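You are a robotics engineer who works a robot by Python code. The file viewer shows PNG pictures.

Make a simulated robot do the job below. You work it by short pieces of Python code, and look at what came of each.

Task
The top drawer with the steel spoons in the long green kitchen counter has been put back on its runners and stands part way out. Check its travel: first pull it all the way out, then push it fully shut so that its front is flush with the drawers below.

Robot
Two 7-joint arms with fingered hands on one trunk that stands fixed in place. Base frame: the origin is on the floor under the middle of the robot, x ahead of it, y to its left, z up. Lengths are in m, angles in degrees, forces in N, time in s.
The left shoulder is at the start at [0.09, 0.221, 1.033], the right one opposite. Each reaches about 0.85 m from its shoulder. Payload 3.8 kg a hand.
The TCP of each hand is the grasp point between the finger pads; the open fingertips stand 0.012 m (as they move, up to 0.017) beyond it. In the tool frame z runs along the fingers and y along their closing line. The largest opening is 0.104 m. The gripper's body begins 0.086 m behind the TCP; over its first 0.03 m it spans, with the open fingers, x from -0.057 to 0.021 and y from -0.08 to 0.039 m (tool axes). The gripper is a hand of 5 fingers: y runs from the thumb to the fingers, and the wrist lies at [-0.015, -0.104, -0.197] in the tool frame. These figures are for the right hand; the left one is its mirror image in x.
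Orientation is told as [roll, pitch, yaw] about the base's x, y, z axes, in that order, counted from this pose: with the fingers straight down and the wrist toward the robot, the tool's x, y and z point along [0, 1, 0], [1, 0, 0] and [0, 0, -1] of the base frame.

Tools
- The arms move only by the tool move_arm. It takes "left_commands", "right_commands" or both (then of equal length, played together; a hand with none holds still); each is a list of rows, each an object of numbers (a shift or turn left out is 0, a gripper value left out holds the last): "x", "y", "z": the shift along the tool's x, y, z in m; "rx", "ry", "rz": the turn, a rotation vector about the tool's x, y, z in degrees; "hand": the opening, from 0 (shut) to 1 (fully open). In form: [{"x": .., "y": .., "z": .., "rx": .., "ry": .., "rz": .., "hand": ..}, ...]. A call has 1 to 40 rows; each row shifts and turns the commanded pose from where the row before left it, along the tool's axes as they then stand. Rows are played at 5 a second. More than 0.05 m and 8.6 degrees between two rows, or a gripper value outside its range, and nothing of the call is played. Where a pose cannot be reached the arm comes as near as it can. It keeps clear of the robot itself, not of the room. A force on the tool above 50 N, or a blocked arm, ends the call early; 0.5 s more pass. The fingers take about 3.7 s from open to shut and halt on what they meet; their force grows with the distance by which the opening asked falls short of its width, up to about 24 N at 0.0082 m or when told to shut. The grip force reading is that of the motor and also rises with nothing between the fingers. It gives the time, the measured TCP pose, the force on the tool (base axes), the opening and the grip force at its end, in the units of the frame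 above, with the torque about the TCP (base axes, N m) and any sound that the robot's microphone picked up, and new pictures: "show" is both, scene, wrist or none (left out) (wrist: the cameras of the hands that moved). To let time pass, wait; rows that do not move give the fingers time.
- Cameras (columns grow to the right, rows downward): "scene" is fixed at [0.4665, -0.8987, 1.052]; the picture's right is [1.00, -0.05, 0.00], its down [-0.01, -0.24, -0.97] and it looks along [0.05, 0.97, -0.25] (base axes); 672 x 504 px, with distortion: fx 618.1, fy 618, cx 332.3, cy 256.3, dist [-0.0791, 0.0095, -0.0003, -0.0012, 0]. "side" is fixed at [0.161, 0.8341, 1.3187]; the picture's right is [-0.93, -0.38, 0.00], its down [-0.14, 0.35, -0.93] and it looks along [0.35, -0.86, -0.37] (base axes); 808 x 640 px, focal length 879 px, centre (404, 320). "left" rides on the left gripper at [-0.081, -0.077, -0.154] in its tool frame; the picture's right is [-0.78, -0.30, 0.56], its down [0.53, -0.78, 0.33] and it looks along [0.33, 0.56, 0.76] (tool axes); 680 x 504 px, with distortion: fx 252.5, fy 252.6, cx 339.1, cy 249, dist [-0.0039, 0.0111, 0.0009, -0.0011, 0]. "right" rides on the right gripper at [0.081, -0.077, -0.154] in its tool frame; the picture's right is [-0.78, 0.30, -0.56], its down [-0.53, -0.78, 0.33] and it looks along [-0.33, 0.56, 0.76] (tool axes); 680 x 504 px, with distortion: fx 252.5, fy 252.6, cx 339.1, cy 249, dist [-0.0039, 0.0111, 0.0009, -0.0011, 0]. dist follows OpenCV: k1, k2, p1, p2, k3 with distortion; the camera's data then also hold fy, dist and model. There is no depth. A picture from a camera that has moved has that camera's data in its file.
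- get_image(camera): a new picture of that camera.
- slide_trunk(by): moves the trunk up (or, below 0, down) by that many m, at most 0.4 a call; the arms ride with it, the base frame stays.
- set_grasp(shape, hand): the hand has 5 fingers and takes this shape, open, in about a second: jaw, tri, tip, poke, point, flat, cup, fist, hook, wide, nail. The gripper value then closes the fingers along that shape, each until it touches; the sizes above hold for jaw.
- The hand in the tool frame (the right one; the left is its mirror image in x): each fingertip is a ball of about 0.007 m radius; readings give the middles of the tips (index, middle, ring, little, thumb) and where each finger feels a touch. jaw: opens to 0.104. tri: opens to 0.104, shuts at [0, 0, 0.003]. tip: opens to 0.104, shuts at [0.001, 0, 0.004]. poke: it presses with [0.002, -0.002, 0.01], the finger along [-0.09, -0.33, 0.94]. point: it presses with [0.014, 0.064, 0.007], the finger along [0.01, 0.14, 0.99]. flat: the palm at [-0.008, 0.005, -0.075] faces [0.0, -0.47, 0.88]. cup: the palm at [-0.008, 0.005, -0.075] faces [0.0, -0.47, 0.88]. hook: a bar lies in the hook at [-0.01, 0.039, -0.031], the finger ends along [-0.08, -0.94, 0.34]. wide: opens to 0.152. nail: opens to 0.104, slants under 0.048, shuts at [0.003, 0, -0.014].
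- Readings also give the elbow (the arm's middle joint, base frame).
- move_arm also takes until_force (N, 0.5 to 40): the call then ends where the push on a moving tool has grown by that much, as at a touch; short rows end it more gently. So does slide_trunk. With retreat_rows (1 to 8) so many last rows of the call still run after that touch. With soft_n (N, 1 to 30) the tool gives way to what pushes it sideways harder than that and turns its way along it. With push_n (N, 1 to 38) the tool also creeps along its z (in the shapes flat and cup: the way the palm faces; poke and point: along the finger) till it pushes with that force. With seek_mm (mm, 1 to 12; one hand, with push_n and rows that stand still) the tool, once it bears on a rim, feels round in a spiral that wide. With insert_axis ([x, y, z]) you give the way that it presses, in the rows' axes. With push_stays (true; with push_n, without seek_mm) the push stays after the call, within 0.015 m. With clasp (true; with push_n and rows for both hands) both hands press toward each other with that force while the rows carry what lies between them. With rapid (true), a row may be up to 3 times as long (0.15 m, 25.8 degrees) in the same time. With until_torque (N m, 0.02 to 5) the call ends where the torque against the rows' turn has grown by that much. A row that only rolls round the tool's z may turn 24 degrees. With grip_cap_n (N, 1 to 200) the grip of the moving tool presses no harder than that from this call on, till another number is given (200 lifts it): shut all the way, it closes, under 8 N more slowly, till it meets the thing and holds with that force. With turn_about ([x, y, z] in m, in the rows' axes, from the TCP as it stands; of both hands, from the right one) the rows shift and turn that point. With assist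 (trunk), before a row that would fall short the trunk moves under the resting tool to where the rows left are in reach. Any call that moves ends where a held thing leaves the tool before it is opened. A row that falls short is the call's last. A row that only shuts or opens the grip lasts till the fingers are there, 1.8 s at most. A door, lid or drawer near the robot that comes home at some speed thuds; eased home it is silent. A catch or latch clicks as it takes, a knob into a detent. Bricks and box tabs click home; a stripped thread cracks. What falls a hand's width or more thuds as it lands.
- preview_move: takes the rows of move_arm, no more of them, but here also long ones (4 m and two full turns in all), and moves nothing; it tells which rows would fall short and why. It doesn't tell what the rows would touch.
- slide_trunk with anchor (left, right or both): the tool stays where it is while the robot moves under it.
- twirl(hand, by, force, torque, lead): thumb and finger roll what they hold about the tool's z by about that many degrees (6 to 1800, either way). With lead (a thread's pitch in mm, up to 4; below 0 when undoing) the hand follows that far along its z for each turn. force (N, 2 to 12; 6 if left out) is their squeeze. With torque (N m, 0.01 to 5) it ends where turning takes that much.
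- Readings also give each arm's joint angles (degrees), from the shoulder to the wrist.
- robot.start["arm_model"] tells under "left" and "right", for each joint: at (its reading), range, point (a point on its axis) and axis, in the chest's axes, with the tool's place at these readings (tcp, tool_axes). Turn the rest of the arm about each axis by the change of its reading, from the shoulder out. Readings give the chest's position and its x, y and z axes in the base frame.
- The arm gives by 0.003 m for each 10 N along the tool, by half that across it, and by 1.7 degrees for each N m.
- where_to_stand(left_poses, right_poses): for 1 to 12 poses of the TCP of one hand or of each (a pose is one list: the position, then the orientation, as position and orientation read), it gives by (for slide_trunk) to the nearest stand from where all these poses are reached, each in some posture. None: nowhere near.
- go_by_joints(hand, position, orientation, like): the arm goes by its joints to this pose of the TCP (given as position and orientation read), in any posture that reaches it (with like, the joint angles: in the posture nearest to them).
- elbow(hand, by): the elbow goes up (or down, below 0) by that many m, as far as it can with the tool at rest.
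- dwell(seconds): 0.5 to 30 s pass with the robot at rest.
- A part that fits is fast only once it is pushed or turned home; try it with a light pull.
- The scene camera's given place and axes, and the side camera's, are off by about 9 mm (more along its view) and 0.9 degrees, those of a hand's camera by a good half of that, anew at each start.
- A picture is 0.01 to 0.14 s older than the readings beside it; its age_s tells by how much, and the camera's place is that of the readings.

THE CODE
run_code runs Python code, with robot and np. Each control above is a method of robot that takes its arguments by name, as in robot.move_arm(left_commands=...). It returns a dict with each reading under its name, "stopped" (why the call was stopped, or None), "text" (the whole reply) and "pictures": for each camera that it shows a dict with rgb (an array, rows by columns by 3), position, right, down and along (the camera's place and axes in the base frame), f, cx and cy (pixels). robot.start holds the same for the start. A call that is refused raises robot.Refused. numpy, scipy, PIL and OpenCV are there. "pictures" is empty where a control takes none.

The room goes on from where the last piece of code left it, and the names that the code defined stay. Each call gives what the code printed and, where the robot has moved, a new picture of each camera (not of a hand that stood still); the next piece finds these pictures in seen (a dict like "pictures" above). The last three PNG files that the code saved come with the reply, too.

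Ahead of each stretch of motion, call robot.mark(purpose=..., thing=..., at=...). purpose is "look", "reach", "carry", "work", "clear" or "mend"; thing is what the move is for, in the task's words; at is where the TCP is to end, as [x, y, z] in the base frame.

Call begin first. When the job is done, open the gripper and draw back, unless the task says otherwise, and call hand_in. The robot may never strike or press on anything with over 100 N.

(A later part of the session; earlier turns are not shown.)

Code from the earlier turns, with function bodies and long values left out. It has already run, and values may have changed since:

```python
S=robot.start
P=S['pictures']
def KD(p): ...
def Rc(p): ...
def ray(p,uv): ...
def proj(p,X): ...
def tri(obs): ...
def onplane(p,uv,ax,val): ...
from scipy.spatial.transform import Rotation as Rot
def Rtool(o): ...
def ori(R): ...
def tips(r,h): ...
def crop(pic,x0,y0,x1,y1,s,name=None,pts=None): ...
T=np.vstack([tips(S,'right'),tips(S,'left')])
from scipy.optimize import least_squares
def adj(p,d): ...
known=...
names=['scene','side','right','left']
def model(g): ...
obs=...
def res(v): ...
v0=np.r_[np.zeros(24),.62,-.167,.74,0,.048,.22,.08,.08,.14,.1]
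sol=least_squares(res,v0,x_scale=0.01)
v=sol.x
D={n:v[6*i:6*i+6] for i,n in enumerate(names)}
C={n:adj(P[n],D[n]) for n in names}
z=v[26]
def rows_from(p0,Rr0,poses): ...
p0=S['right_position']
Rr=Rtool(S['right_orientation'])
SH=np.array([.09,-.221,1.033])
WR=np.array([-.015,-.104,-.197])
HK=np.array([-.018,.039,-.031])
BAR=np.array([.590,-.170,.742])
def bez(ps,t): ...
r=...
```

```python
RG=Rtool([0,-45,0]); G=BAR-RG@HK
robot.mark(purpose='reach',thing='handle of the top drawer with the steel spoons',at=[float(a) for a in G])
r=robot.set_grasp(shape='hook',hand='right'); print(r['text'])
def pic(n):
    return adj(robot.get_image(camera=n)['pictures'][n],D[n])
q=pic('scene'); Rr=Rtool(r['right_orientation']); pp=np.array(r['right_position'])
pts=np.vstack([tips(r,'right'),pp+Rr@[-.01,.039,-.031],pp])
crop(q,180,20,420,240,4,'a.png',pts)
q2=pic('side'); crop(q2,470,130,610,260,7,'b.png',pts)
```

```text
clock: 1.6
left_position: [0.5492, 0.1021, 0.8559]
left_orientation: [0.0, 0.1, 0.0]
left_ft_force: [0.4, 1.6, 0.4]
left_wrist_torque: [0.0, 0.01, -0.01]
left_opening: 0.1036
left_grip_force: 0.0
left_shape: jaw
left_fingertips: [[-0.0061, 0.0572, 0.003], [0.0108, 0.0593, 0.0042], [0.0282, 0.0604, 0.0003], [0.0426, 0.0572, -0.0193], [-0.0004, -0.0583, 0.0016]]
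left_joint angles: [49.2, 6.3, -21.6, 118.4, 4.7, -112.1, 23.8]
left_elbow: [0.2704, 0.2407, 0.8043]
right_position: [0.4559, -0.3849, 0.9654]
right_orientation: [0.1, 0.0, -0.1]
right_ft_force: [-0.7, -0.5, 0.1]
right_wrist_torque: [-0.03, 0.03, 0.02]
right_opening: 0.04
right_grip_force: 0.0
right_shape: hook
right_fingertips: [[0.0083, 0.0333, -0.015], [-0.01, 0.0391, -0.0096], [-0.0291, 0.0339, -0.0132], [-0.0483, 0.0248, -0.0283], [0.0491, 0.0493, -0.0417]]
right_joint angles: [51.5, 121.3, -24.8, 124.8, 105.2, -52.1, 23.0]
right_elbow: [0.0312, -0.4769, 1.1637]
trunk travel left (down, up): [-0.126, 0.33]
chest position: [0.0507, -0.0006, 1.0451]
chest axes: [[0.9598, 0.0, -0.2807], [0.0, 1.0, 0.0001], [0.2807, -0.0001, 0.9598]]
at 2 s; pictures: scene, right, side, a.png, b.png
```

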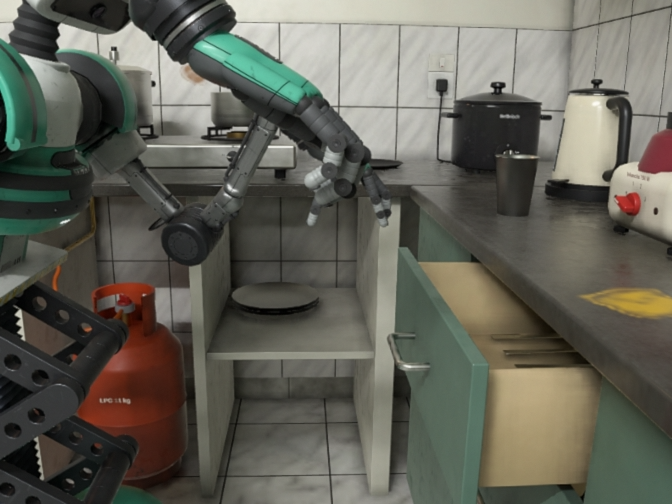

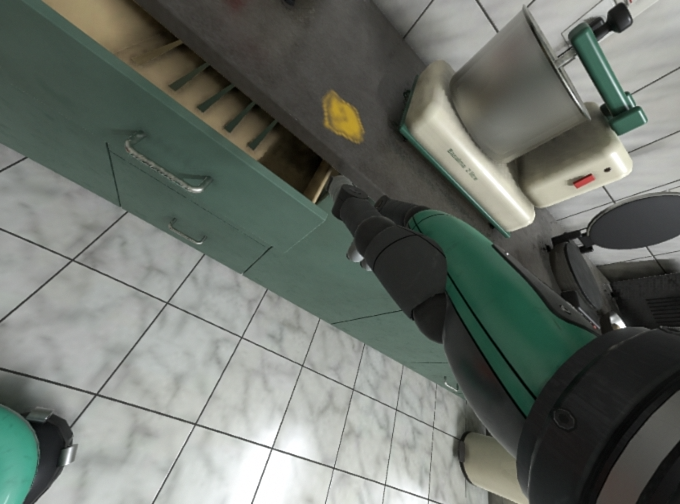

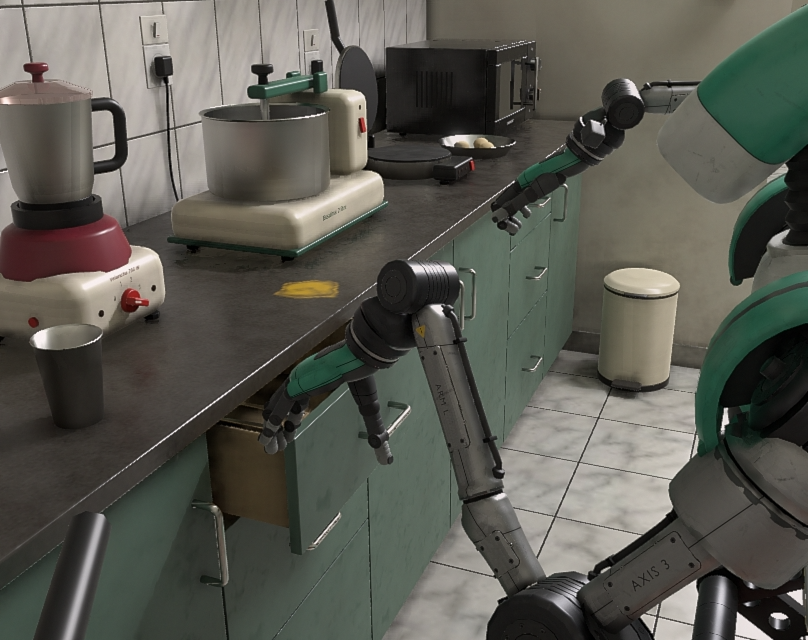

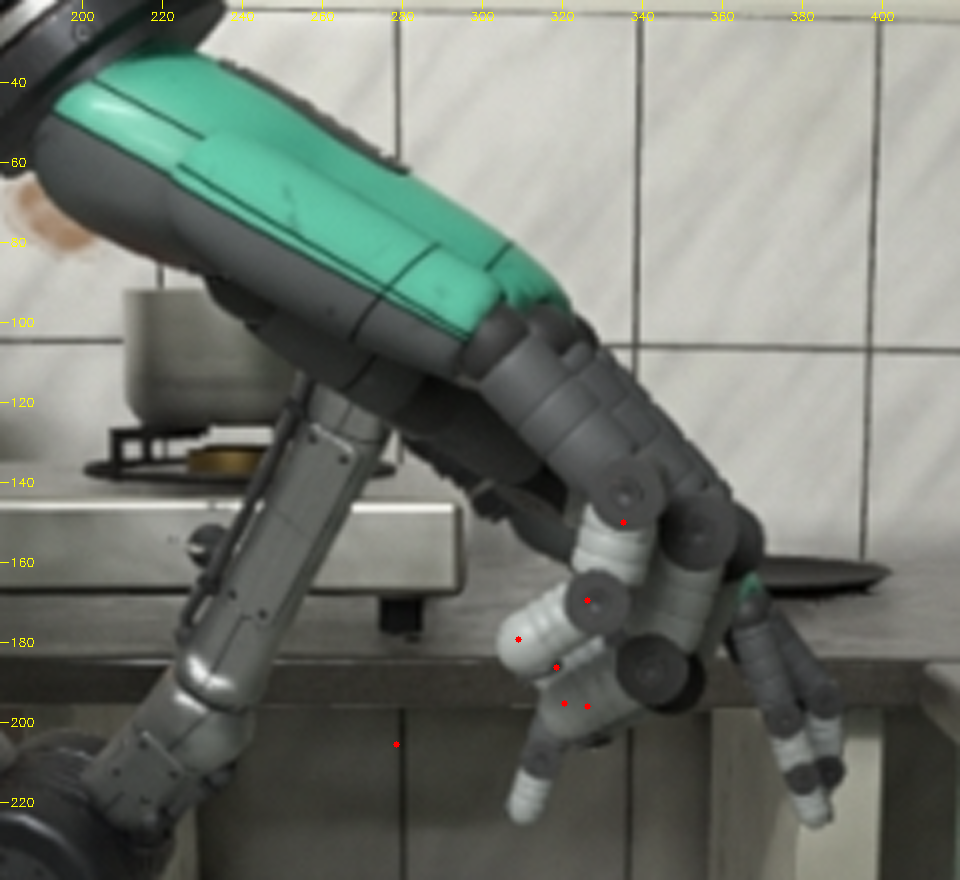

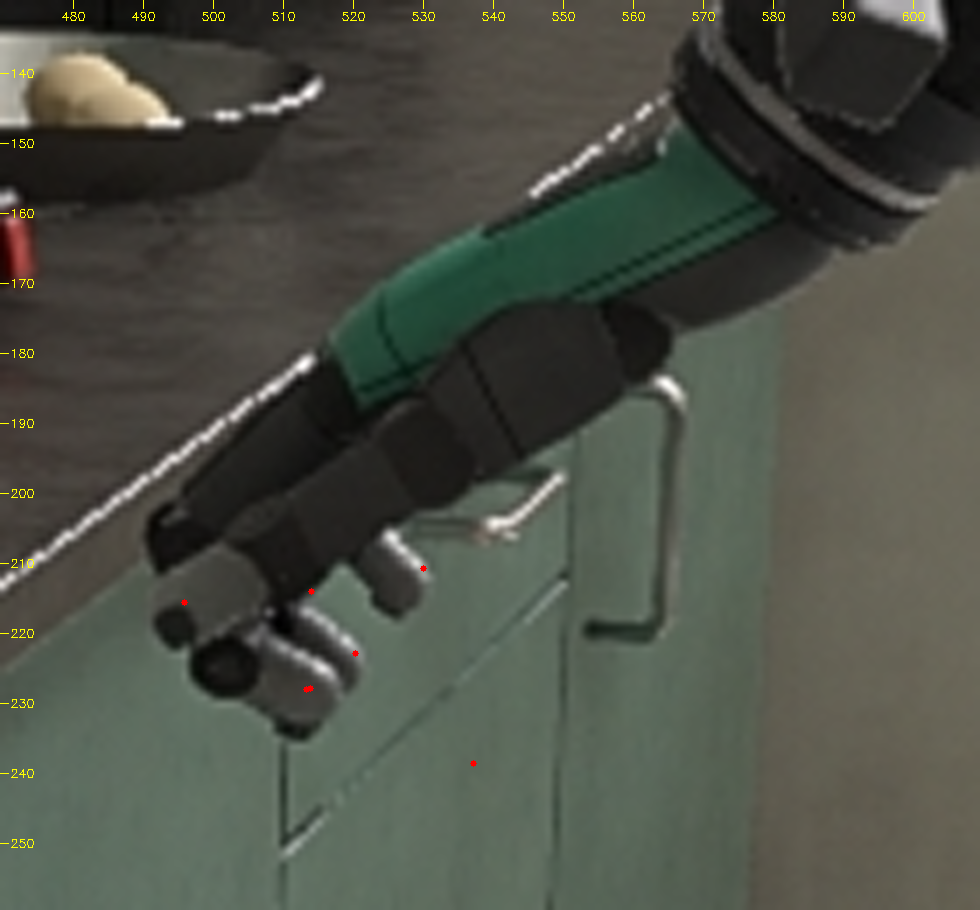

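```python
ft=np.array(r['right_fingertips'])
def totool(X): return Rr.T@(np.array(X)-pp)
for nm,uv,x in [('littleDIP',(328.5,170),-.0535),('littlePIP',(336,143),-.052),('ringDIP',(342,187),-.035),('ringPIP',(354,153),-.034)]:
    print(nm,totool(onplane(q,uv,1,pp[1]+x)).round(4))
F=[]
for i in range(4):
    tp=ft[i]
    dip=tp+([.0015,.0175,-.0065] if i<3 else [.002,.0155,-.0075])
    pip=dip+([.001,.0095,-.027] if i<3 else [.002,.006,-.02])
    mcp=pip+([0.002,-.03,-.033] if i<3 else [.004,-.024,-.028])
    for a,b,ra,rb in((tp,dip,.007,.0075),(dip,pip,.0075,.008),(pip,mcp,.008,.009)):
        for t in np.linspace(0,1,7): F.append(np.r_[a+(b-a)*t,ra+(rb-ra)*t,i])
for t in np.linspace(0,1,8): F.append(np.r_[ft[4]+t*np.array([-.02,-.07,-.045]),.008+.005*t,4])
F=np.array(F)
# handle centre line relative to bar centre
hw=.050;rc=.012;so=.036;rb=.0048
H=[[0,y,0] for y in np.linspace(-hw+rc,hw-rc,40)]
for s in(-1,1):
    H+=[[rc-rc*np.cos(a),s*(hw-rc+rc*np.sin(a)),0] for a in np.linspace(0,np.pi/2,8)]+[[x,s*hw,0] for x in np.linspace(rc,so,10)]
H=np.array(H)
from scipy.spatial import cKDTree
HT=cKDTree(H)
def clear(R,p):
    X=F[:,:3]@R.T+p
    return min((HT.query(X)[0]-rb-F[:,3]).min(),(so-X[:,0]-F[:,3]).min())
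def best(o,depths=(-.012,-.006,0,.004,.008,.012,.016,.02)):
    R=Rtool(o); tp=ft[:4]@R.T; y=-(tp[0,1]+tp[3,1])/2; out=[]
    for d in depths:
        z=-tp[:,2].mean()-d
        xs=np.arange(-.004,.03,.0005)-tp[:,0].min()+.004
        c=[clear(R,np.array([x,y,z])) for x in xs]; i=int(np.argmax(c)); out.append((xs[i],y,z,c[i]))
    return np.array(out)
for pitch in(-45,-55,-60,-65,-70):
    for yaw in(10,15,20):
        for roll in (0,):
            o=[roll,pitch,yaw]; print(o,(best(o)[:,3]*1000).round(1))
crop(q,380,325,440,378,14,'a.png',H+BAR); crop(C['right'],110,120,225,200,8,'b.png',H+BAR); crop(C['left'],550,90,680,170,8,'c.png',H+BAR)
```

```text
littleDIP [-0.0534  0.039  -0.0358]
littlePIP [-0.0518  0.0444 -0.0553]
ringDIP [-0.0349  0.0502 -0.0206]
ringPIP [-0.0338  0.0592 -0.0465]
[0, -45, 10] [ 2.  -1.2 -3.3 -3.6 -3.1 -2.4 -1.8 -2.3]
[0, -45, 15] [ 1.6 -0.8 -1.5 -1.7 -1.2 -0.6 -0.1 -0.7]
[0, -45, 20] [ 1.  -1.7 -2.2 -1.7 -1.2 -0.3  0.3 -0.7]
[0, -55, 10] [ 1.6 -1.2 -2.2 -1.9 -1.9 -1.5 -2.4 -3.8]
[0, -55, 15] [ 2.9  0.5 -0.3  0.   0.   0.3 -0.6 -2. ]
[0, -55, 20] [ 2.1 -0.3 -0.9 -0.6 -0.4  0.1  0.1 -1.4]
[0, -60, 10] [ 1.5 -0.7 -1.2 -1.2 -1.2 -1.2 -2.9 -4.7]
[0, -60, 15] [ 3.1  1.2  0.7  0.7  0.7  0.2 -1.4 -3.1]
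[0, -60, 20] [ 2.7  0.5 -0.3  0.   0.   0.5 -0.3 -2.4]
[0, -65, 10] [ 1.8 -0.1 -0.4 -0.6 -0.7 -2.  -3.7 -5.7]
[0, -65, 15] [ 3.3  1.8  1.5  1.3  1.1 -0.4 -2.4 -4.9]
[0, -65, 20] [ 3.4  1.1  0.5  0.5  0.5  0.5 -1.5 -4.8]
[0, -70, 10] [ 2.2  0.9  0.4 -0.  -0.8 -2.9 -5.  -7.1]
[0, -70, 15] [ 3.8  2.7  2.2  1.9  0.7 -1.4 -3.8 -7.1]
[0, -70, 20] [ 3.9  1.9  1.2  1.   0.9 -0.7 -3.8 -7. ]
at 2 s; pictures: a.png, b.png, c.png
```

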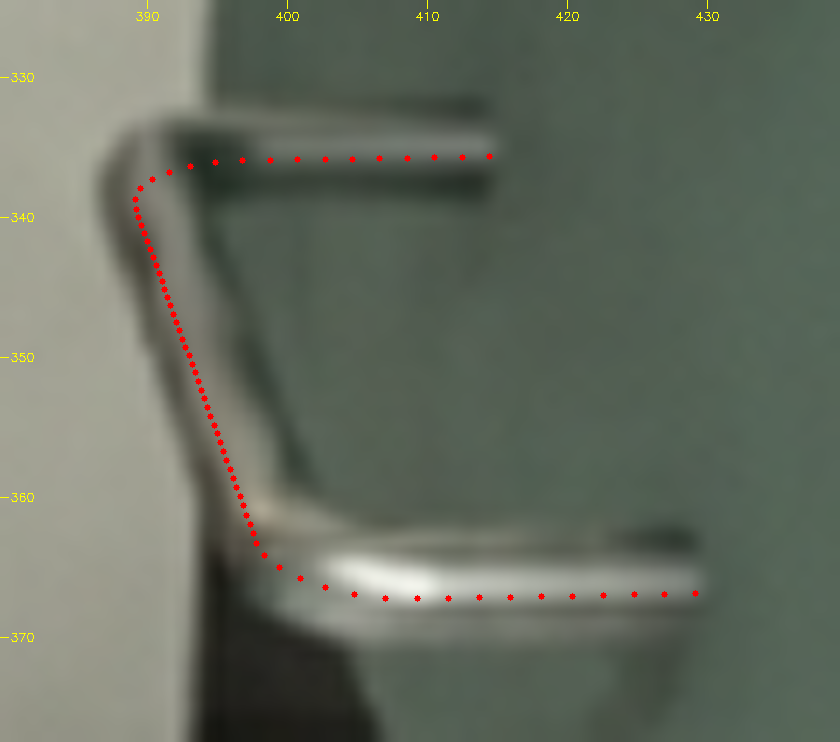

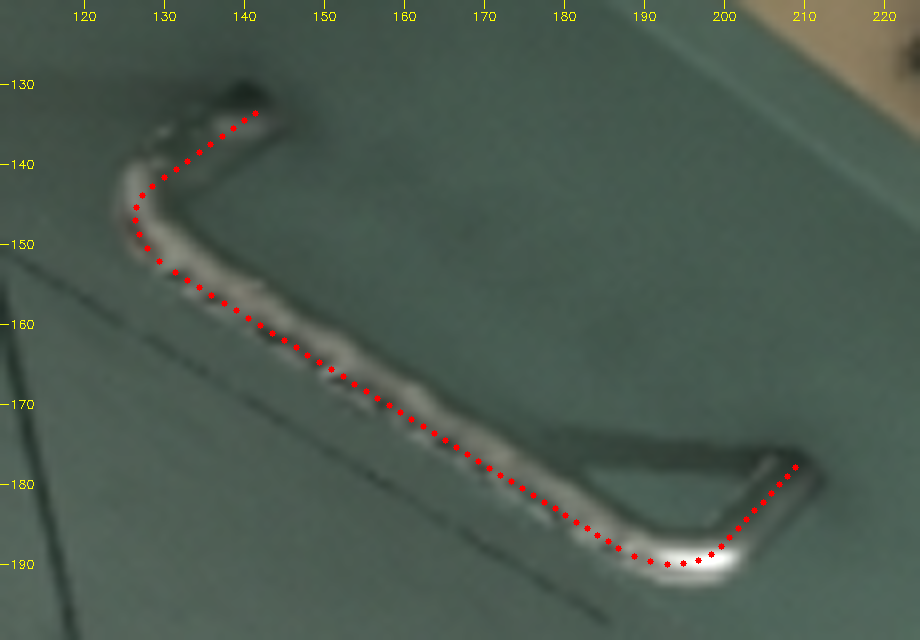

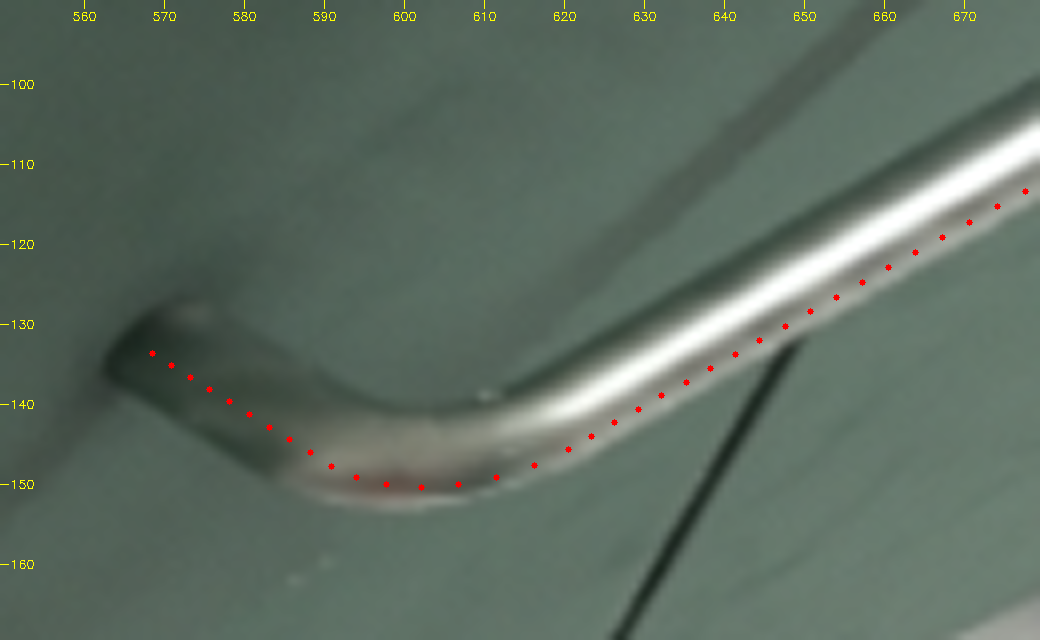

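```python
BAR=np.array([.5915,-.1703,.743]); so=.035; rb=.005
def best2(o,dy=0,depths=(-.008,0,.004,.008,.012)):
    R=Rtool(o); tp=ft[:4]@R.T; y=-(tp[0,1]+tp[3,1])/2+dy; out=[]
    FX=F[:,:3]@R.T
    for d in depths:
        z=-np.sort(tp[:3,2])[1]-d
        xs=so-(FX[:,0]+F[:,3]).max()+np.arange(-.008,.005,.0005)
        c=[clear(R,np.array([x,y,z])) for x in xs]; i=int(np.argmax(c)); out.append((xs[i],y,z,c[i]))
    return np.array(out)
for pitch in(-45,-50,-55,-60,-65):
    L=[]
    for yaw in(0,5,10,15,20,25,30,35,40):
        for roll in (-30,-20,-10,0,10,20):
            for dy in (0,):
                o=[roll,pitch,yaw]; b=best2(o,dy); L.append((round(b[:,3].min()*1000,1),o,dy,(b[:,3]*1000).round(1),((ft[:4]@Rtool(o).T+b[-1,:3])[:,2]*1000).round()))
    L.sort(key=lambda a:-a[0])
    for l in L[:4]: print(l)
p0=r['right_position']
def approach(o,pre,n=12):
    return [(bez([p0,[.53,-.38,.86],[.55,-.26,.77],pre],t),Rtool(np.array(o)*t**1.3)) for t in np.linspace(0,1,n+1)[1:]]
for o in ([0,-50,17],[0,-55,17],[0,-60,16],[0,-65,15]):
    R=Rtool(o); G=BAR+best2(o)[-1,:3]
    poses=approach(o,G+[-.015,0,.045])+[(G,R)]+[([x,G[1],G[2]],R) for x in np.arange(.55,.24,-.03)]+[([.5,G[1],G[2]],R),([.73,G[1],G[2]],R)]
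    print(o,G.round(3),robot.preview_move(right_commands=rows_from(p0,Rr,poses))['text'].split('\n')[0])
```

```text
(np.float64(-1.2), [-20, -45, 5], 0, array([ 1.4, -0.8, -1. , -1.2, -1.2]), array([-17., -12.,  -9.,  -0.]))
(np.float64(-1.3), [-30, -45, 10], 0, array([ 1.5, -0.6, -1.3, -1. , -0.8]), array([-19., -12.,  -7.,   3.]))
(np.float64(-1.4), [-30, -45, 15], 0, array([ 1. ,  0.4, -0.3, -1. , -1.4]), array([-19., -12.,  -7.,   3.]))
(np.float64(-1.5), [-20, -45, 30], 0, array([-1. , -0.7, -0.1, -1.1, -1.5]), array([-17., -12.,  -9.,  -0.]))
(np.float64(-0.9), [-30, -50, 10], 0, array([ 2.5, -0.5, -0.9, -0.7, -0.7]), array([-19., -12.,  -8.,  -0.]))
(np.float64(-1.0), [-10, -50, 25], 0, array([-0.6, -1. , -0.5, -0.1, -0. ]), array([-15., -12., -12.,  -7.]))
(np.float64(-1.0), [-20, -50, 35], 0, array([-1. , -0.7, -0.4, -0. , -1. ]), array([-17., -12., -10.,  -3.]))
(np.float64(-1.2), [-20, -50, 30], 0, array([-0.3, -0. , -0.7, -1.2, -1. ]), array([-17., -12., -10.,  -3.]))
(np.float64(-0.1), [-10, -55, 25], 0, array([-0. , -0.1, -0. ,  0.4,  0.5]), array([-15., -12., -12.,  -9.]))
(np.float64(-0.7), [-20, -55, 0], 0, array([ 1.4, -0.5, -0.7, -0.6, -0.6]), array([-17., -12., -11.,  -6.]))
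(np.float64(-0.8), [-30, -55, 10], 0, array([ 2.4, -0. , -0.7, -0.8, -0.7]), array([-19., -12.,  -9.,  -3.]))
(np.float64(-0.9), [0, -55, 15], 0, array([ 0.9, -0.9, -0.7, -0.5, -0.4]), array([-12., -10., -13., -11.]))
(np.float64(0.5), [-10, -60, 25], 0, array([1. , 0.5, 0.7, 0.8, 0.5]), array([-15., -11., -12., -11.]))
(np.float64(-0.1), [0, -60, 15], 0, array([ 1. , -0. , -0. , -0. , -0.1]), array([-12., -10., -12., -13.]))
(np.float64(-0.5), [-30, -60, 5], 0, array([ 1.5, -0.5, -0.5, -0.3, -0.3]), array([-19., -12., -10.,  -7.]))
(np.float64(-0.5), [-20, -60, 30], 0, array([ 1.5, -0.1, -0.5, -0.5, -0.5]), array([-18., -12., -12.,  -9.]))
(np.float64(-0.0), [0, -65, 20], 0, array([ 1.3, -0. , -0. , -0. , -0. ]), array([-12.,  -9., -12., -14.]))
(np.float64(-0.0), [-10, -65, 25], 0, array([ 2. ,  1.4,  1.4,  1. , -0. ]), array([-15., -10., -12., -13.]))
(np.float64(-0.4), [-30, -65, 5], 0, array([ 1.7, -0.4, -0.3, -0.2, -0.1]), array([-19., -12., -11., -10.]))
(np.float64(-0.6), [-10, -65, 30], 0, array([ 0.5, -0. , -0. , -0. , -0.6]), array([-15., -10., -12., -13.]))
[0, -50, 17] [ 0.594 -0.152  0.696] every row is in reach
[0, -55, 17] [ 0.598 -0.151  0.695] every row is in reach
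[0, -60, 16] [ 0.602 -0.15   0.695] every row is in reach
[0, -65, 15] [ 0.609 -0.149  0.694] every row is in reach
at 2 s; pictures: scene, side
```

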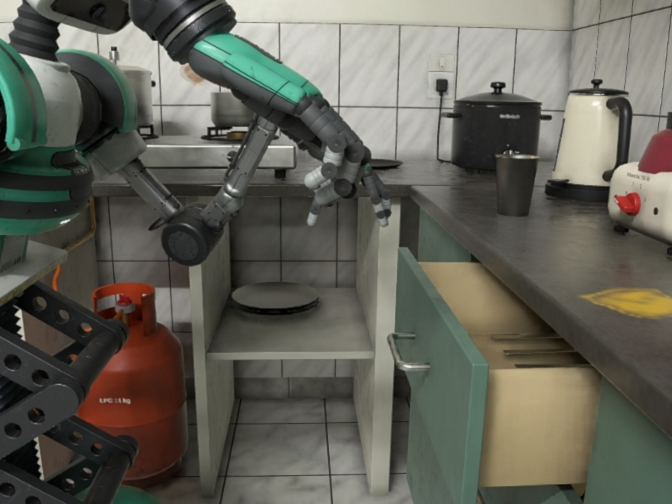

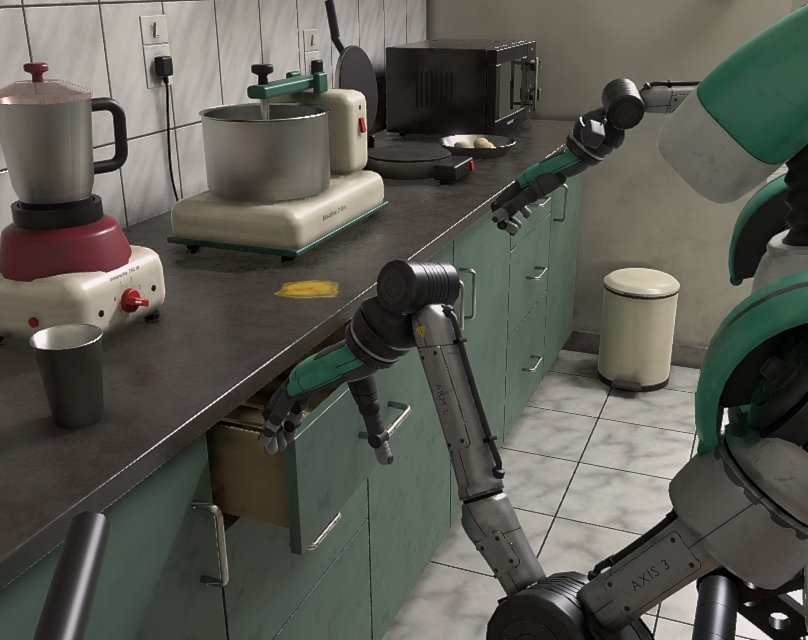

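```python
OG=[-7,-62,22]; RG=Rtool(OG)
for dy in(-.004,-.002,0,.002,.004): print(dy,(best2(OG,dy,(-.016,-.008,0,.004,.008,.012,.016))[:,3]*1000).round(1))
B=best2(OG,0,(-.016,-.008,0,.004,.008,.012,.016)); print((B[:,:3]+BAR).round(4))
G=BAR+B[5,:3]; print('tips rel bar',((ft@RG.T+G-BAR)*1000).round(1))
pre=G+[-.004,0,.036]
ts=np.array([.04,.11,.19,.275,.36,.445,.53,.61,.69,.765,.84,.905,.955,.987,1])
poses=[(bez([p0,[.54,-.38,.85],[.565,-.19,.78],pre],t),Rtool(np.array(OG)*t**1.25)) for t in ts]
rows=rows_from(p0,Rr,poses)
print([round(np.linalg.norm([a['x'],a['y'],a['z']]),3) for a in rows],[round(np.linalg.norm([a['rx'],a['ry'],a['rz']]),1) for a in rows])
print('clear',[round(clear(R,p-BAR),3) for p,R in poses]); print('wrist',[round(float(np.linalg.norm(p+Rq@WR-SH)),3) for p,Rq in poses])
full=poses+[(G,RG)]+[([x,G[1],G[2]],RG) for x in np.arange(.55,.24,-.03)]+[([.5,G[1],G[2]],RG),([.74,G[1],G[2]],RG)]
pv=robot.preview_move(right_commands=rows_from(p0,Rr,full))['text']; print(pv)
if pv.startswith('every row') and min(clear(R,p-BAR) for p,R in poses)>.003:
    r=robot.move_arm(right_commands=rows); print(r['text'])
    pts=np.vstack([tips(r,'right'),(H+BAR)[::4]])
    crop(pic('scene'),340,280,460,390,8,'a.png',pts); crop(pic('side'),340,350,460,450,8,'b.png',pts); crop(pic('right'),240,130,460,330,4,'c.png',pts)
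```

```text
-0.004 [ 4.7  1.5  0.9  0.9  0.7  0.3 -1.5]
-0.002 [ 4.7  1.5  0.9  0.9  0.7  0.3 -1.5]
0 [ 4.7  1.5  0.9  0.9  0.7  0.3 -1.5]
0.002 [ 4.7  1.5  0.9  0.9  0.7  0.3 -1.5]
0.004 [ 4.7  1.5  0.9  0.9  0.7  0.3 -1.5]
[[ 0.6009 -0.1515  0.7213]
 [ 0.6044 -0.1515  0.7133]
 [ 0.6049 -0.1515  0.7053]
 [ 0.6049 -0.1515  0.7013]
 [ 0.6049 -0.1515  0.6973]
 [ 0.6054 -0.1515  0.6933]
 [ 0.6074 -0.1515  0.6893]]
tips rel bar [[ 13.2  29.4 -13.8]
 [ 25.4  14.  -10.2]
 [ 25.2  -6.1 -12. ]
 [ 13.5 -29.4 -11.9]
 [-13.8  65.6  10.4]]
[np.float64(0.017), np.float64(0.029), np.float64(0.032), np.float64(0.034), np.float64(0.035), np.float64(0.035), np.float64(0.035), np.float64(0.032), np.float64(0.031), np.float64(0.027), np.float64(0.025), np.float64(0.019), np.float64(0.013), np.float64(0.008), np.float64(0.003)] [np.float64(1.2), np.float64(3.0), np.float64(4.1), np.float64(4.8), np.float64(5.2), np.float64(5.5), np.float64(5.8), np.float64(5.6), np.float64(5.8), np.float64(5.6), np.float64(5.7), np.float64(5.0), np.float64(3.9), np.float64(2.5), np.float64(1.0)]
clear [np.float64(0.087), np.float64(0.074), np.float64(0.061), np.float64(0.05), np.float64(0.041), np.float64(0.033), np.float64(0.026), np.float64(0.02), np.float64(0.016), np.float64(0.013), np.float64(0.01), np.float64(0.008), np.float64(0.006), np.float64(0.005), np.float64(0.005)]
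wrist [0.341, 0.335, 0.327, 0.317, 0.309, 0.305, 0.306, 0.313, 0.327, 0.345, 0.367, 0.39, 0.409, 0.422, 0.427]
every row is in reach
right fingertips at the last pose, as now bent (base frame): [[0.737, -0.141, 0.727], [0.751, -0.156, 0.73], [0.75, -0.176, 0.729], [0.739, -0.199, 0.729], [0.71, -0.104, 0.751]]
clock: 5.2
left_position: [0.5495, 0.1021, 0.8555]
left_orientation: [0.0, 0.1, 0.0]
left_ft_force: [-0.1, 0.5, -0.7]
left_wrist_torque: [0.0, 0.04, -0.03]
left_opening: 0.1036
left_grip_force: 0.0
left_shape: jaw
left_fingertips: [[-0.0061, 0.0572, 0.003], [0.0108, 0.0593, 0.0042], [0.0282, 0.0604, 0.0003], [0.0426, 0.0572, -0.0193], [-0.0004, -0.0583, 0.0016]]
left_joint angles: [49.2, 6.3, -21.6, 118.3, 4.7, -112.1, 23.8]
left_elbow: [0.2704, 0.2407, 0.8043]
right_position: [0.5995, -0.1515, 0.7283]
right_orientation: [-7.0, -61.8, 22.2]
right_ft_force: [0.0, -0.9, -0.4]
right_wrist_torque: [0.02, -0.01, -0.04]
right_opening: 0.0402
right_grip_force: 0.0
right_shape: hook
right_fingertips: [[0.0083, 0.0326, -0.0178], [-0.0109, 0.0374, -0.0096], [-0.028, 0.031, -0.0158], [-0.0469, 0.0212, -0.0315], [0.0497, 0.048, -0.0416]]
right_joint angles: [22.4, 45.7, -41.5, 104.5, -93.2, -31.1, 128.5]
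right_elbow: [0.1345, -0.4145, 0.8194]
right joints allow a turn about the tool's z of: [130.0, -110.0]
trunk travel left (down, up): [-0.126, 0.33]
chest position: [0.0507, -0.0005, 1.0451]
chest axes: [[0.9598, 0.0, -0.2808], [0.0, 1.0, 0.0001], [0.2808, -0.0001, 0.9598]]
at 5 s; pictures: scene, right, side, a.png, b.png, c.png
```

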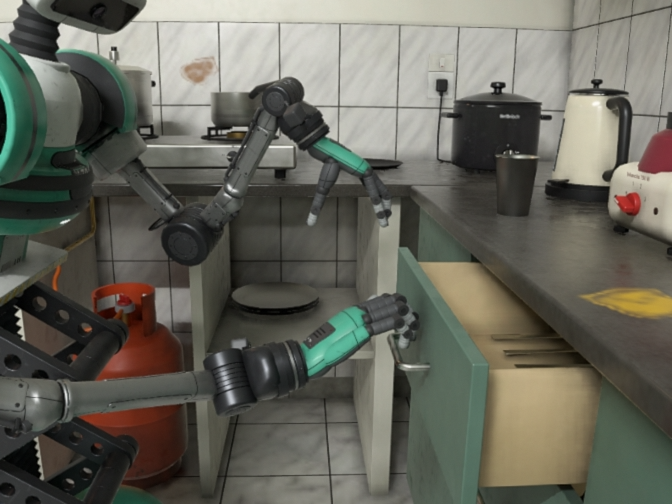

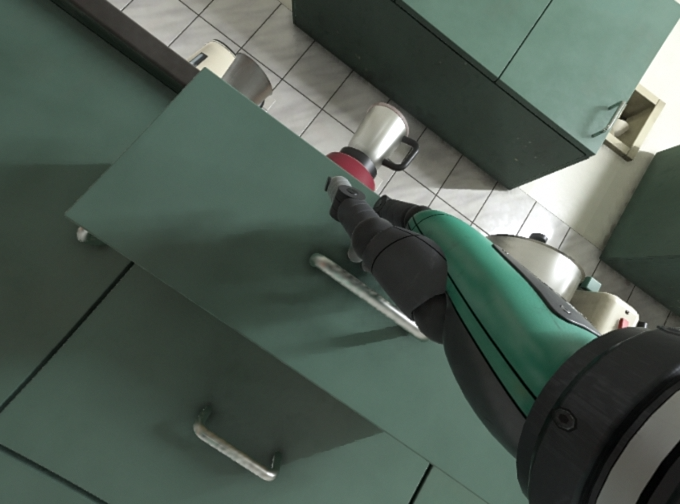

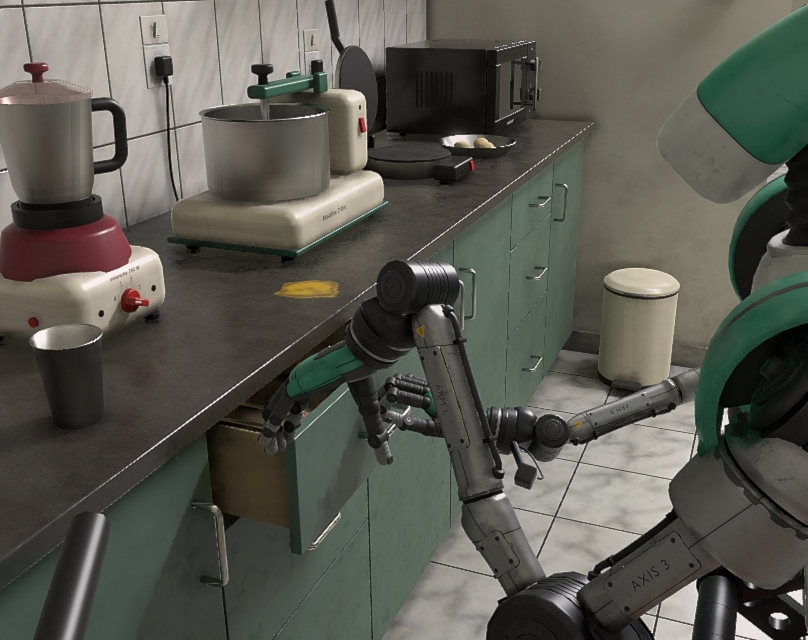

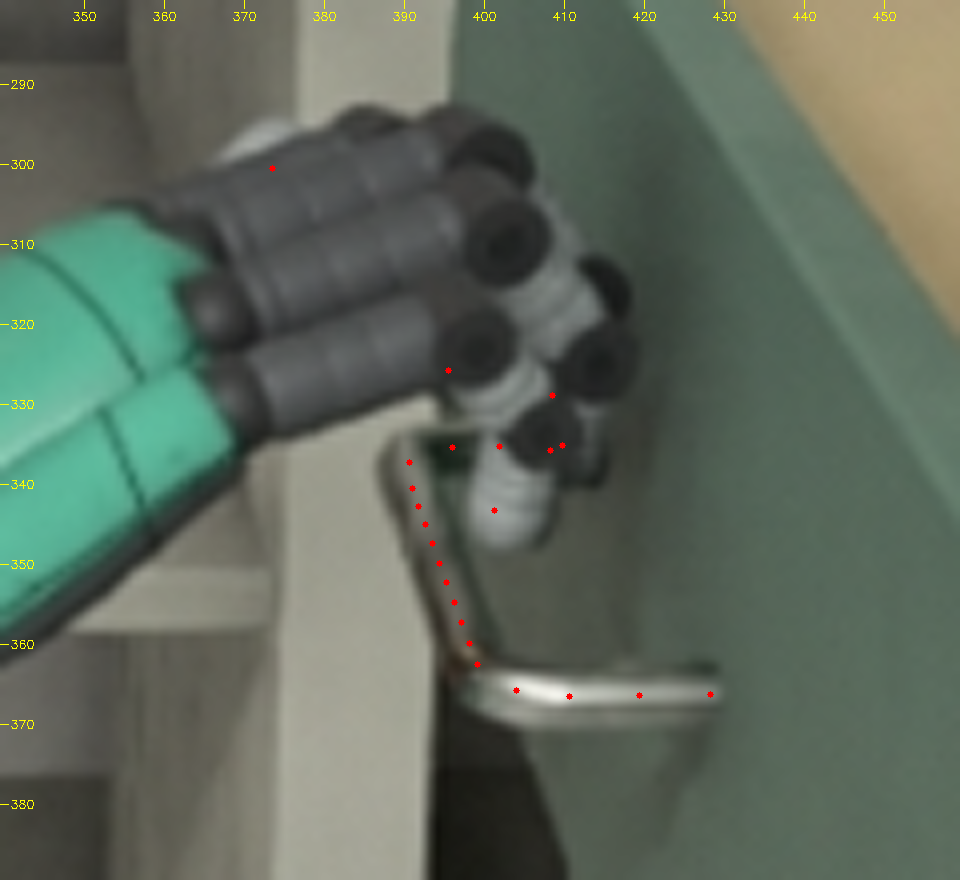

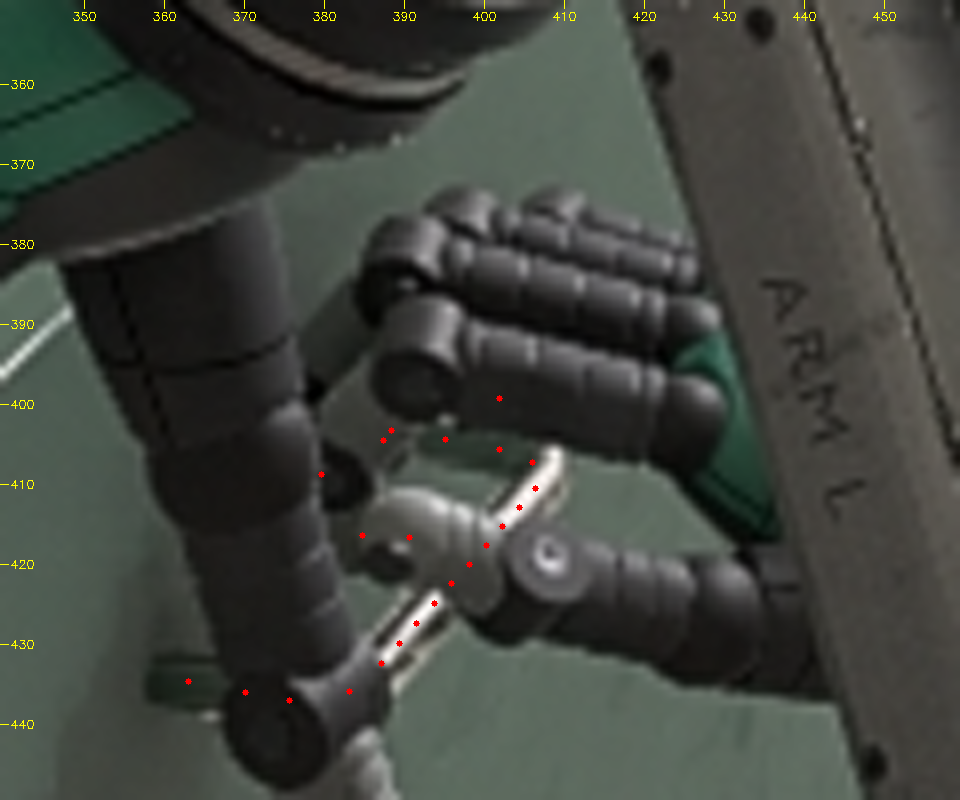

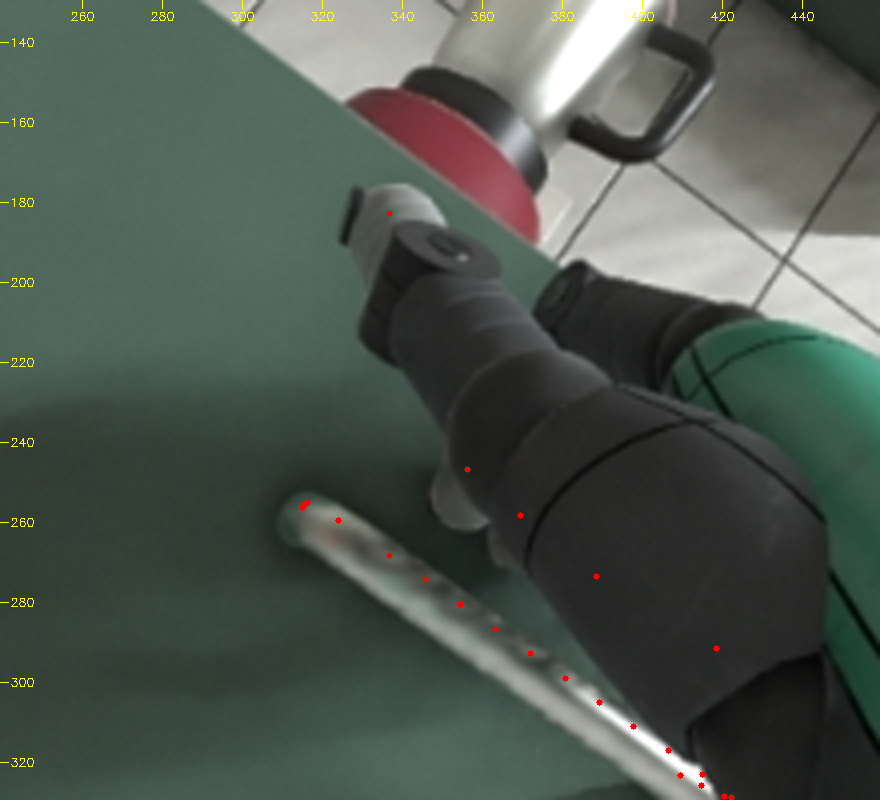

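```python
def brief(r):
    for l in r['text'].split('\n'):
        if not l.startswith(('left_','chest','trunk')): print(l)
def rel(ds,R=None,hand=None):
    R=RG if R is None else R; out=[]
    for i,d in enumerate(ds):
        a=R.T@np.array(d,float); row=dict(x=float(a[0]),y=float(a[1]),z=float(a[2]))
        if hand is not None: row['hand']=float(hand[i] if np.ndim(hand) else hand)
        out.append(row)
    return out
print(((tips(r,'right')-BAR)*1000).round(1))
robot.mark(purpose='reach',thing='handle of the top drawer with the steel spoons',at=[.606,-.1515,.693])
r=robot.move_arm(right_commands=rel([[.003,0,-.005],[.0025,0,-.005],[.001,0,-.005],[0,0,-.005],[0,0,-.005],[0,0,-.005],[0,0,-.005]]),until_force=10)
brief(r); print(((tips(r,'right')-BAR)*1000).round(1))
pts=np.vstack([tips(r,'right')])
crop(pic('scene'),340,290,460,400,8,'a.png',pts); crop(pic('right'),240,130,460,330,4,'c.png',pts)
```

```text
[[  4.7  28.7  21.9]
 [ 19.2  12.9  23.4]
 [ 15.8  -6.   21.6]
 [  3.2 -29.3  21.5]
 [-20.3  66.   44.3]]
clock: 7.0
right_position: [0.605, -0.1525, 0.6929]
right_orientation: [-7.3, -62.1, 22.6]
right_ft_force: [-0.4, 0.3, 3.1]
right_wrist_torque: [-0.05, -0.03, 0.03]
right_opening: 0.0402
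right_grip_force: 0.0
right_shape: hook
right_fingertips: [[0.0083, 0.0326, -0.0178], [-0.0099, 0.0375, -0.0115], [-0.028, 0.031, -0.0158], [-0.0473, 0.0222, -0.03], [0.0497, 0.048, -0.0416]]
right_touch: [[0.0106, 0.0448, -0.0307], [-0.0116, 0.056, -0.0102], -, [-0.0495, 0.0341, -0.0442], -]
right_joint angles: [25.3, 43.3, -46.0, 96.5, -101.3, -34.2, 137.1]
right_elbow: [0.1459, -0.4039, 0.812]
right joints allow a turn about the tool's z of: [140.0, -120.0]
[[ 10.   27.7 -13.5]
 [ 22.6  12.5 -11. ]
 [ 21.1  -6.9 -13.7]
 [ 10.5 -30.2 -13.7]
 [-15.3  65.    8.7]]
at 7 s; pictures: scene, right, side, a.png, c.png
```

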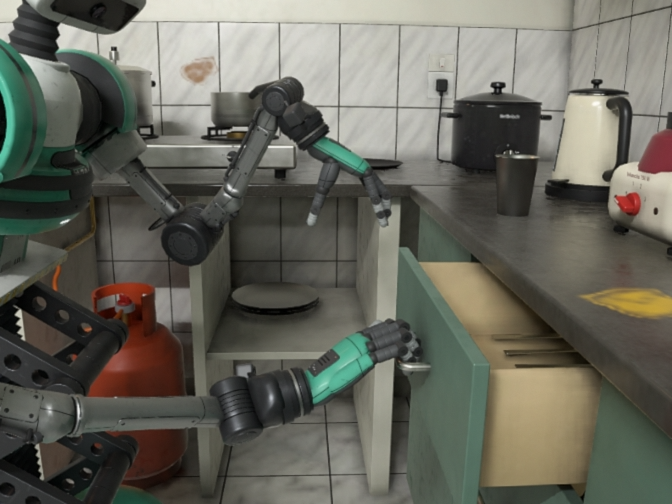

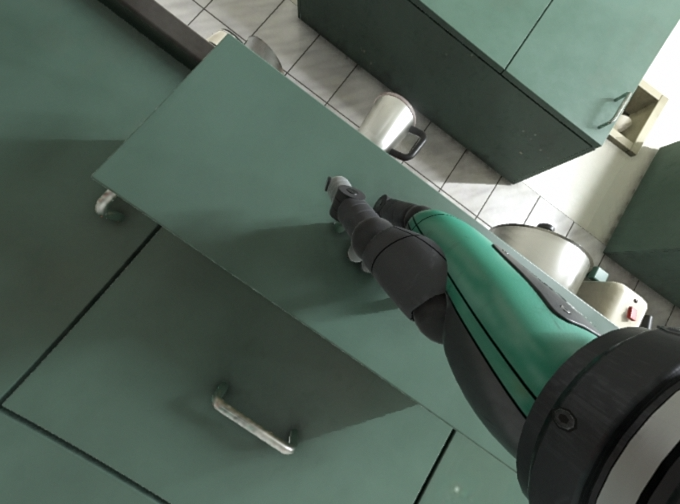

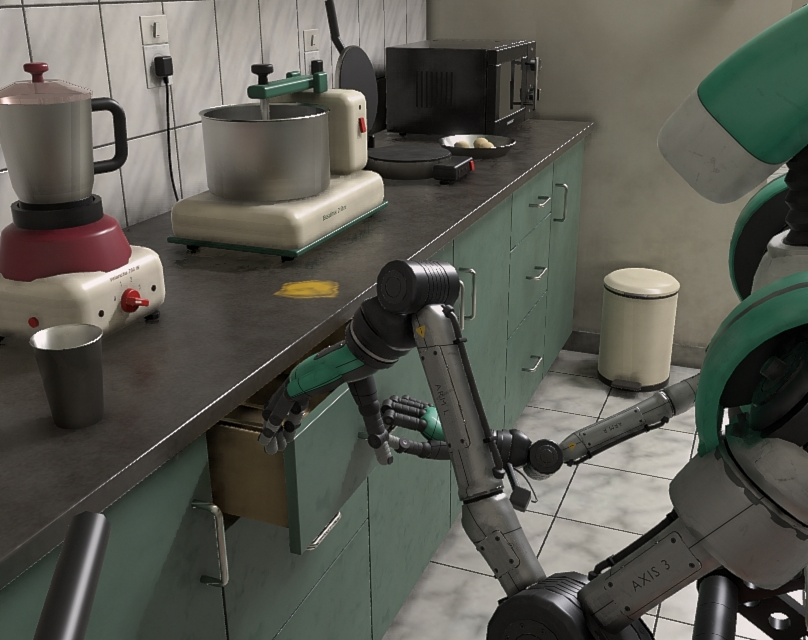

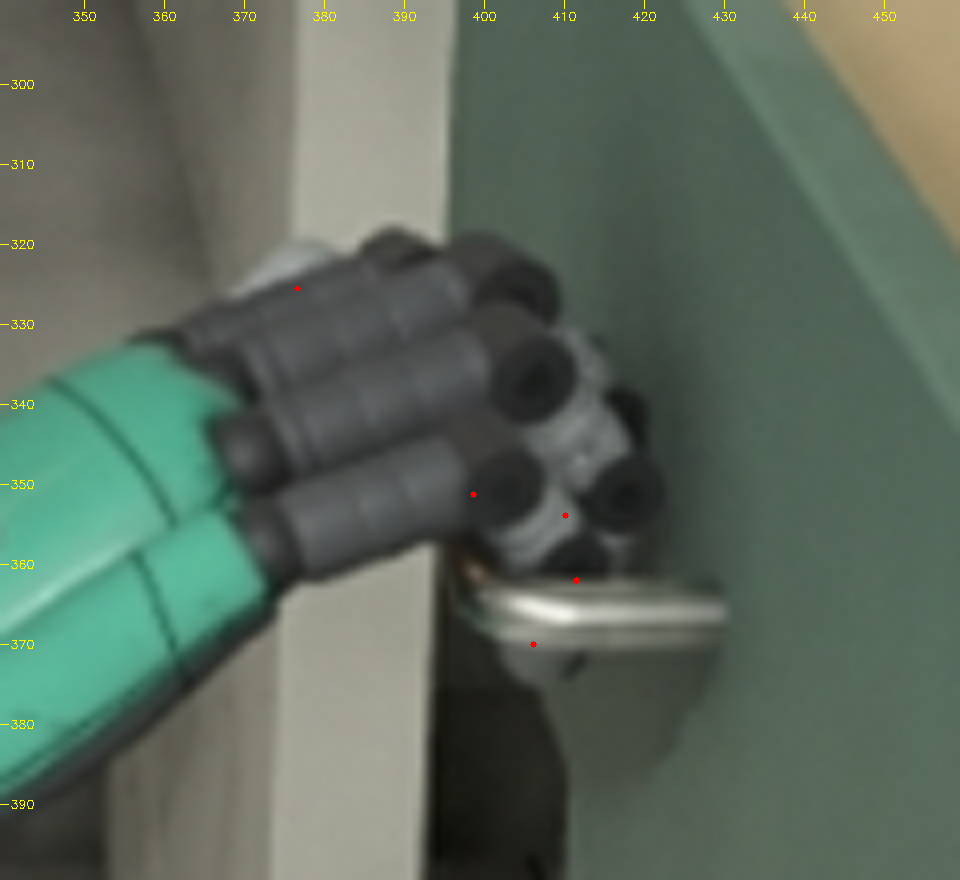

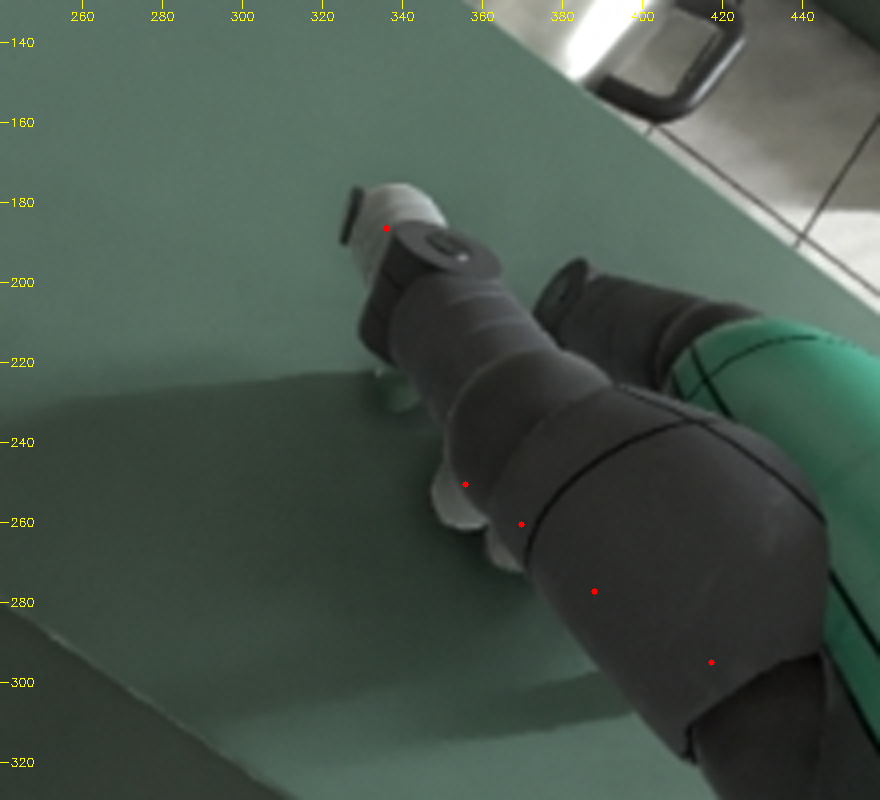

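```python
rows=rel([[-.01,0,0]]*32)
print(robot.preview_move(right_commands=rows)['text'])
robot.mark(purpose='work',thing='top drawer with the steel spoons: pull it all the way out',at=[.35,-.152,.693])
r=robot.move_arm(right_commands=rows,until_force=16)
brief(r)
```

```text
every row is in reach
right fingertips at the last pose, as now bent (base frame): [[0.283, -0.144, 0.728], [0.295, -0.159, 0.73], [0.293, -0.178, 0.728], [0.282, -0.201, 0.728], [0.257, -0.106, 0.751]]
clock: 19.5
right_position: [0.3236, -0.1521, 0.6926]
right_orientation: [-6.9, -60.8, 22.7]
right_ft_force: [5.8, 0.5, 5.0]
right_wrist_torque: [-0.12, 0.35, 0.17]
right_opening: 0.0397
right_grip_force: 0.1
right_shape: hook
right_fingertips: [[0.0085, 0.0333, -0.0164], [-0.0099, 0.0375, -0.0115], [-0.028, 0.031, -0.0158], [-0.0471, 0.0211, -0.0302], [0.0497, 0.048, -0.0416]]
right_touch: [[0.011, 0.0451, -0.0303], -, -, [-0.0495, 0.0333, -0.0432], -]
right_joint angles: [-13.7, 65.6, -53.0, 126.0, -112.1, -66.9, 127.6]
right_elbow: [0.0338, -0.4775, 0.9006]
right joints allow a turn about the tool's z of: [10.0, -90.0]
stopped in row 30 (right hand): the force on the tool changed by as much as was asked; the commanded pose now lies on the row's line, as far along as the tool got
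at 19 s; pictures: scene, right, side
```

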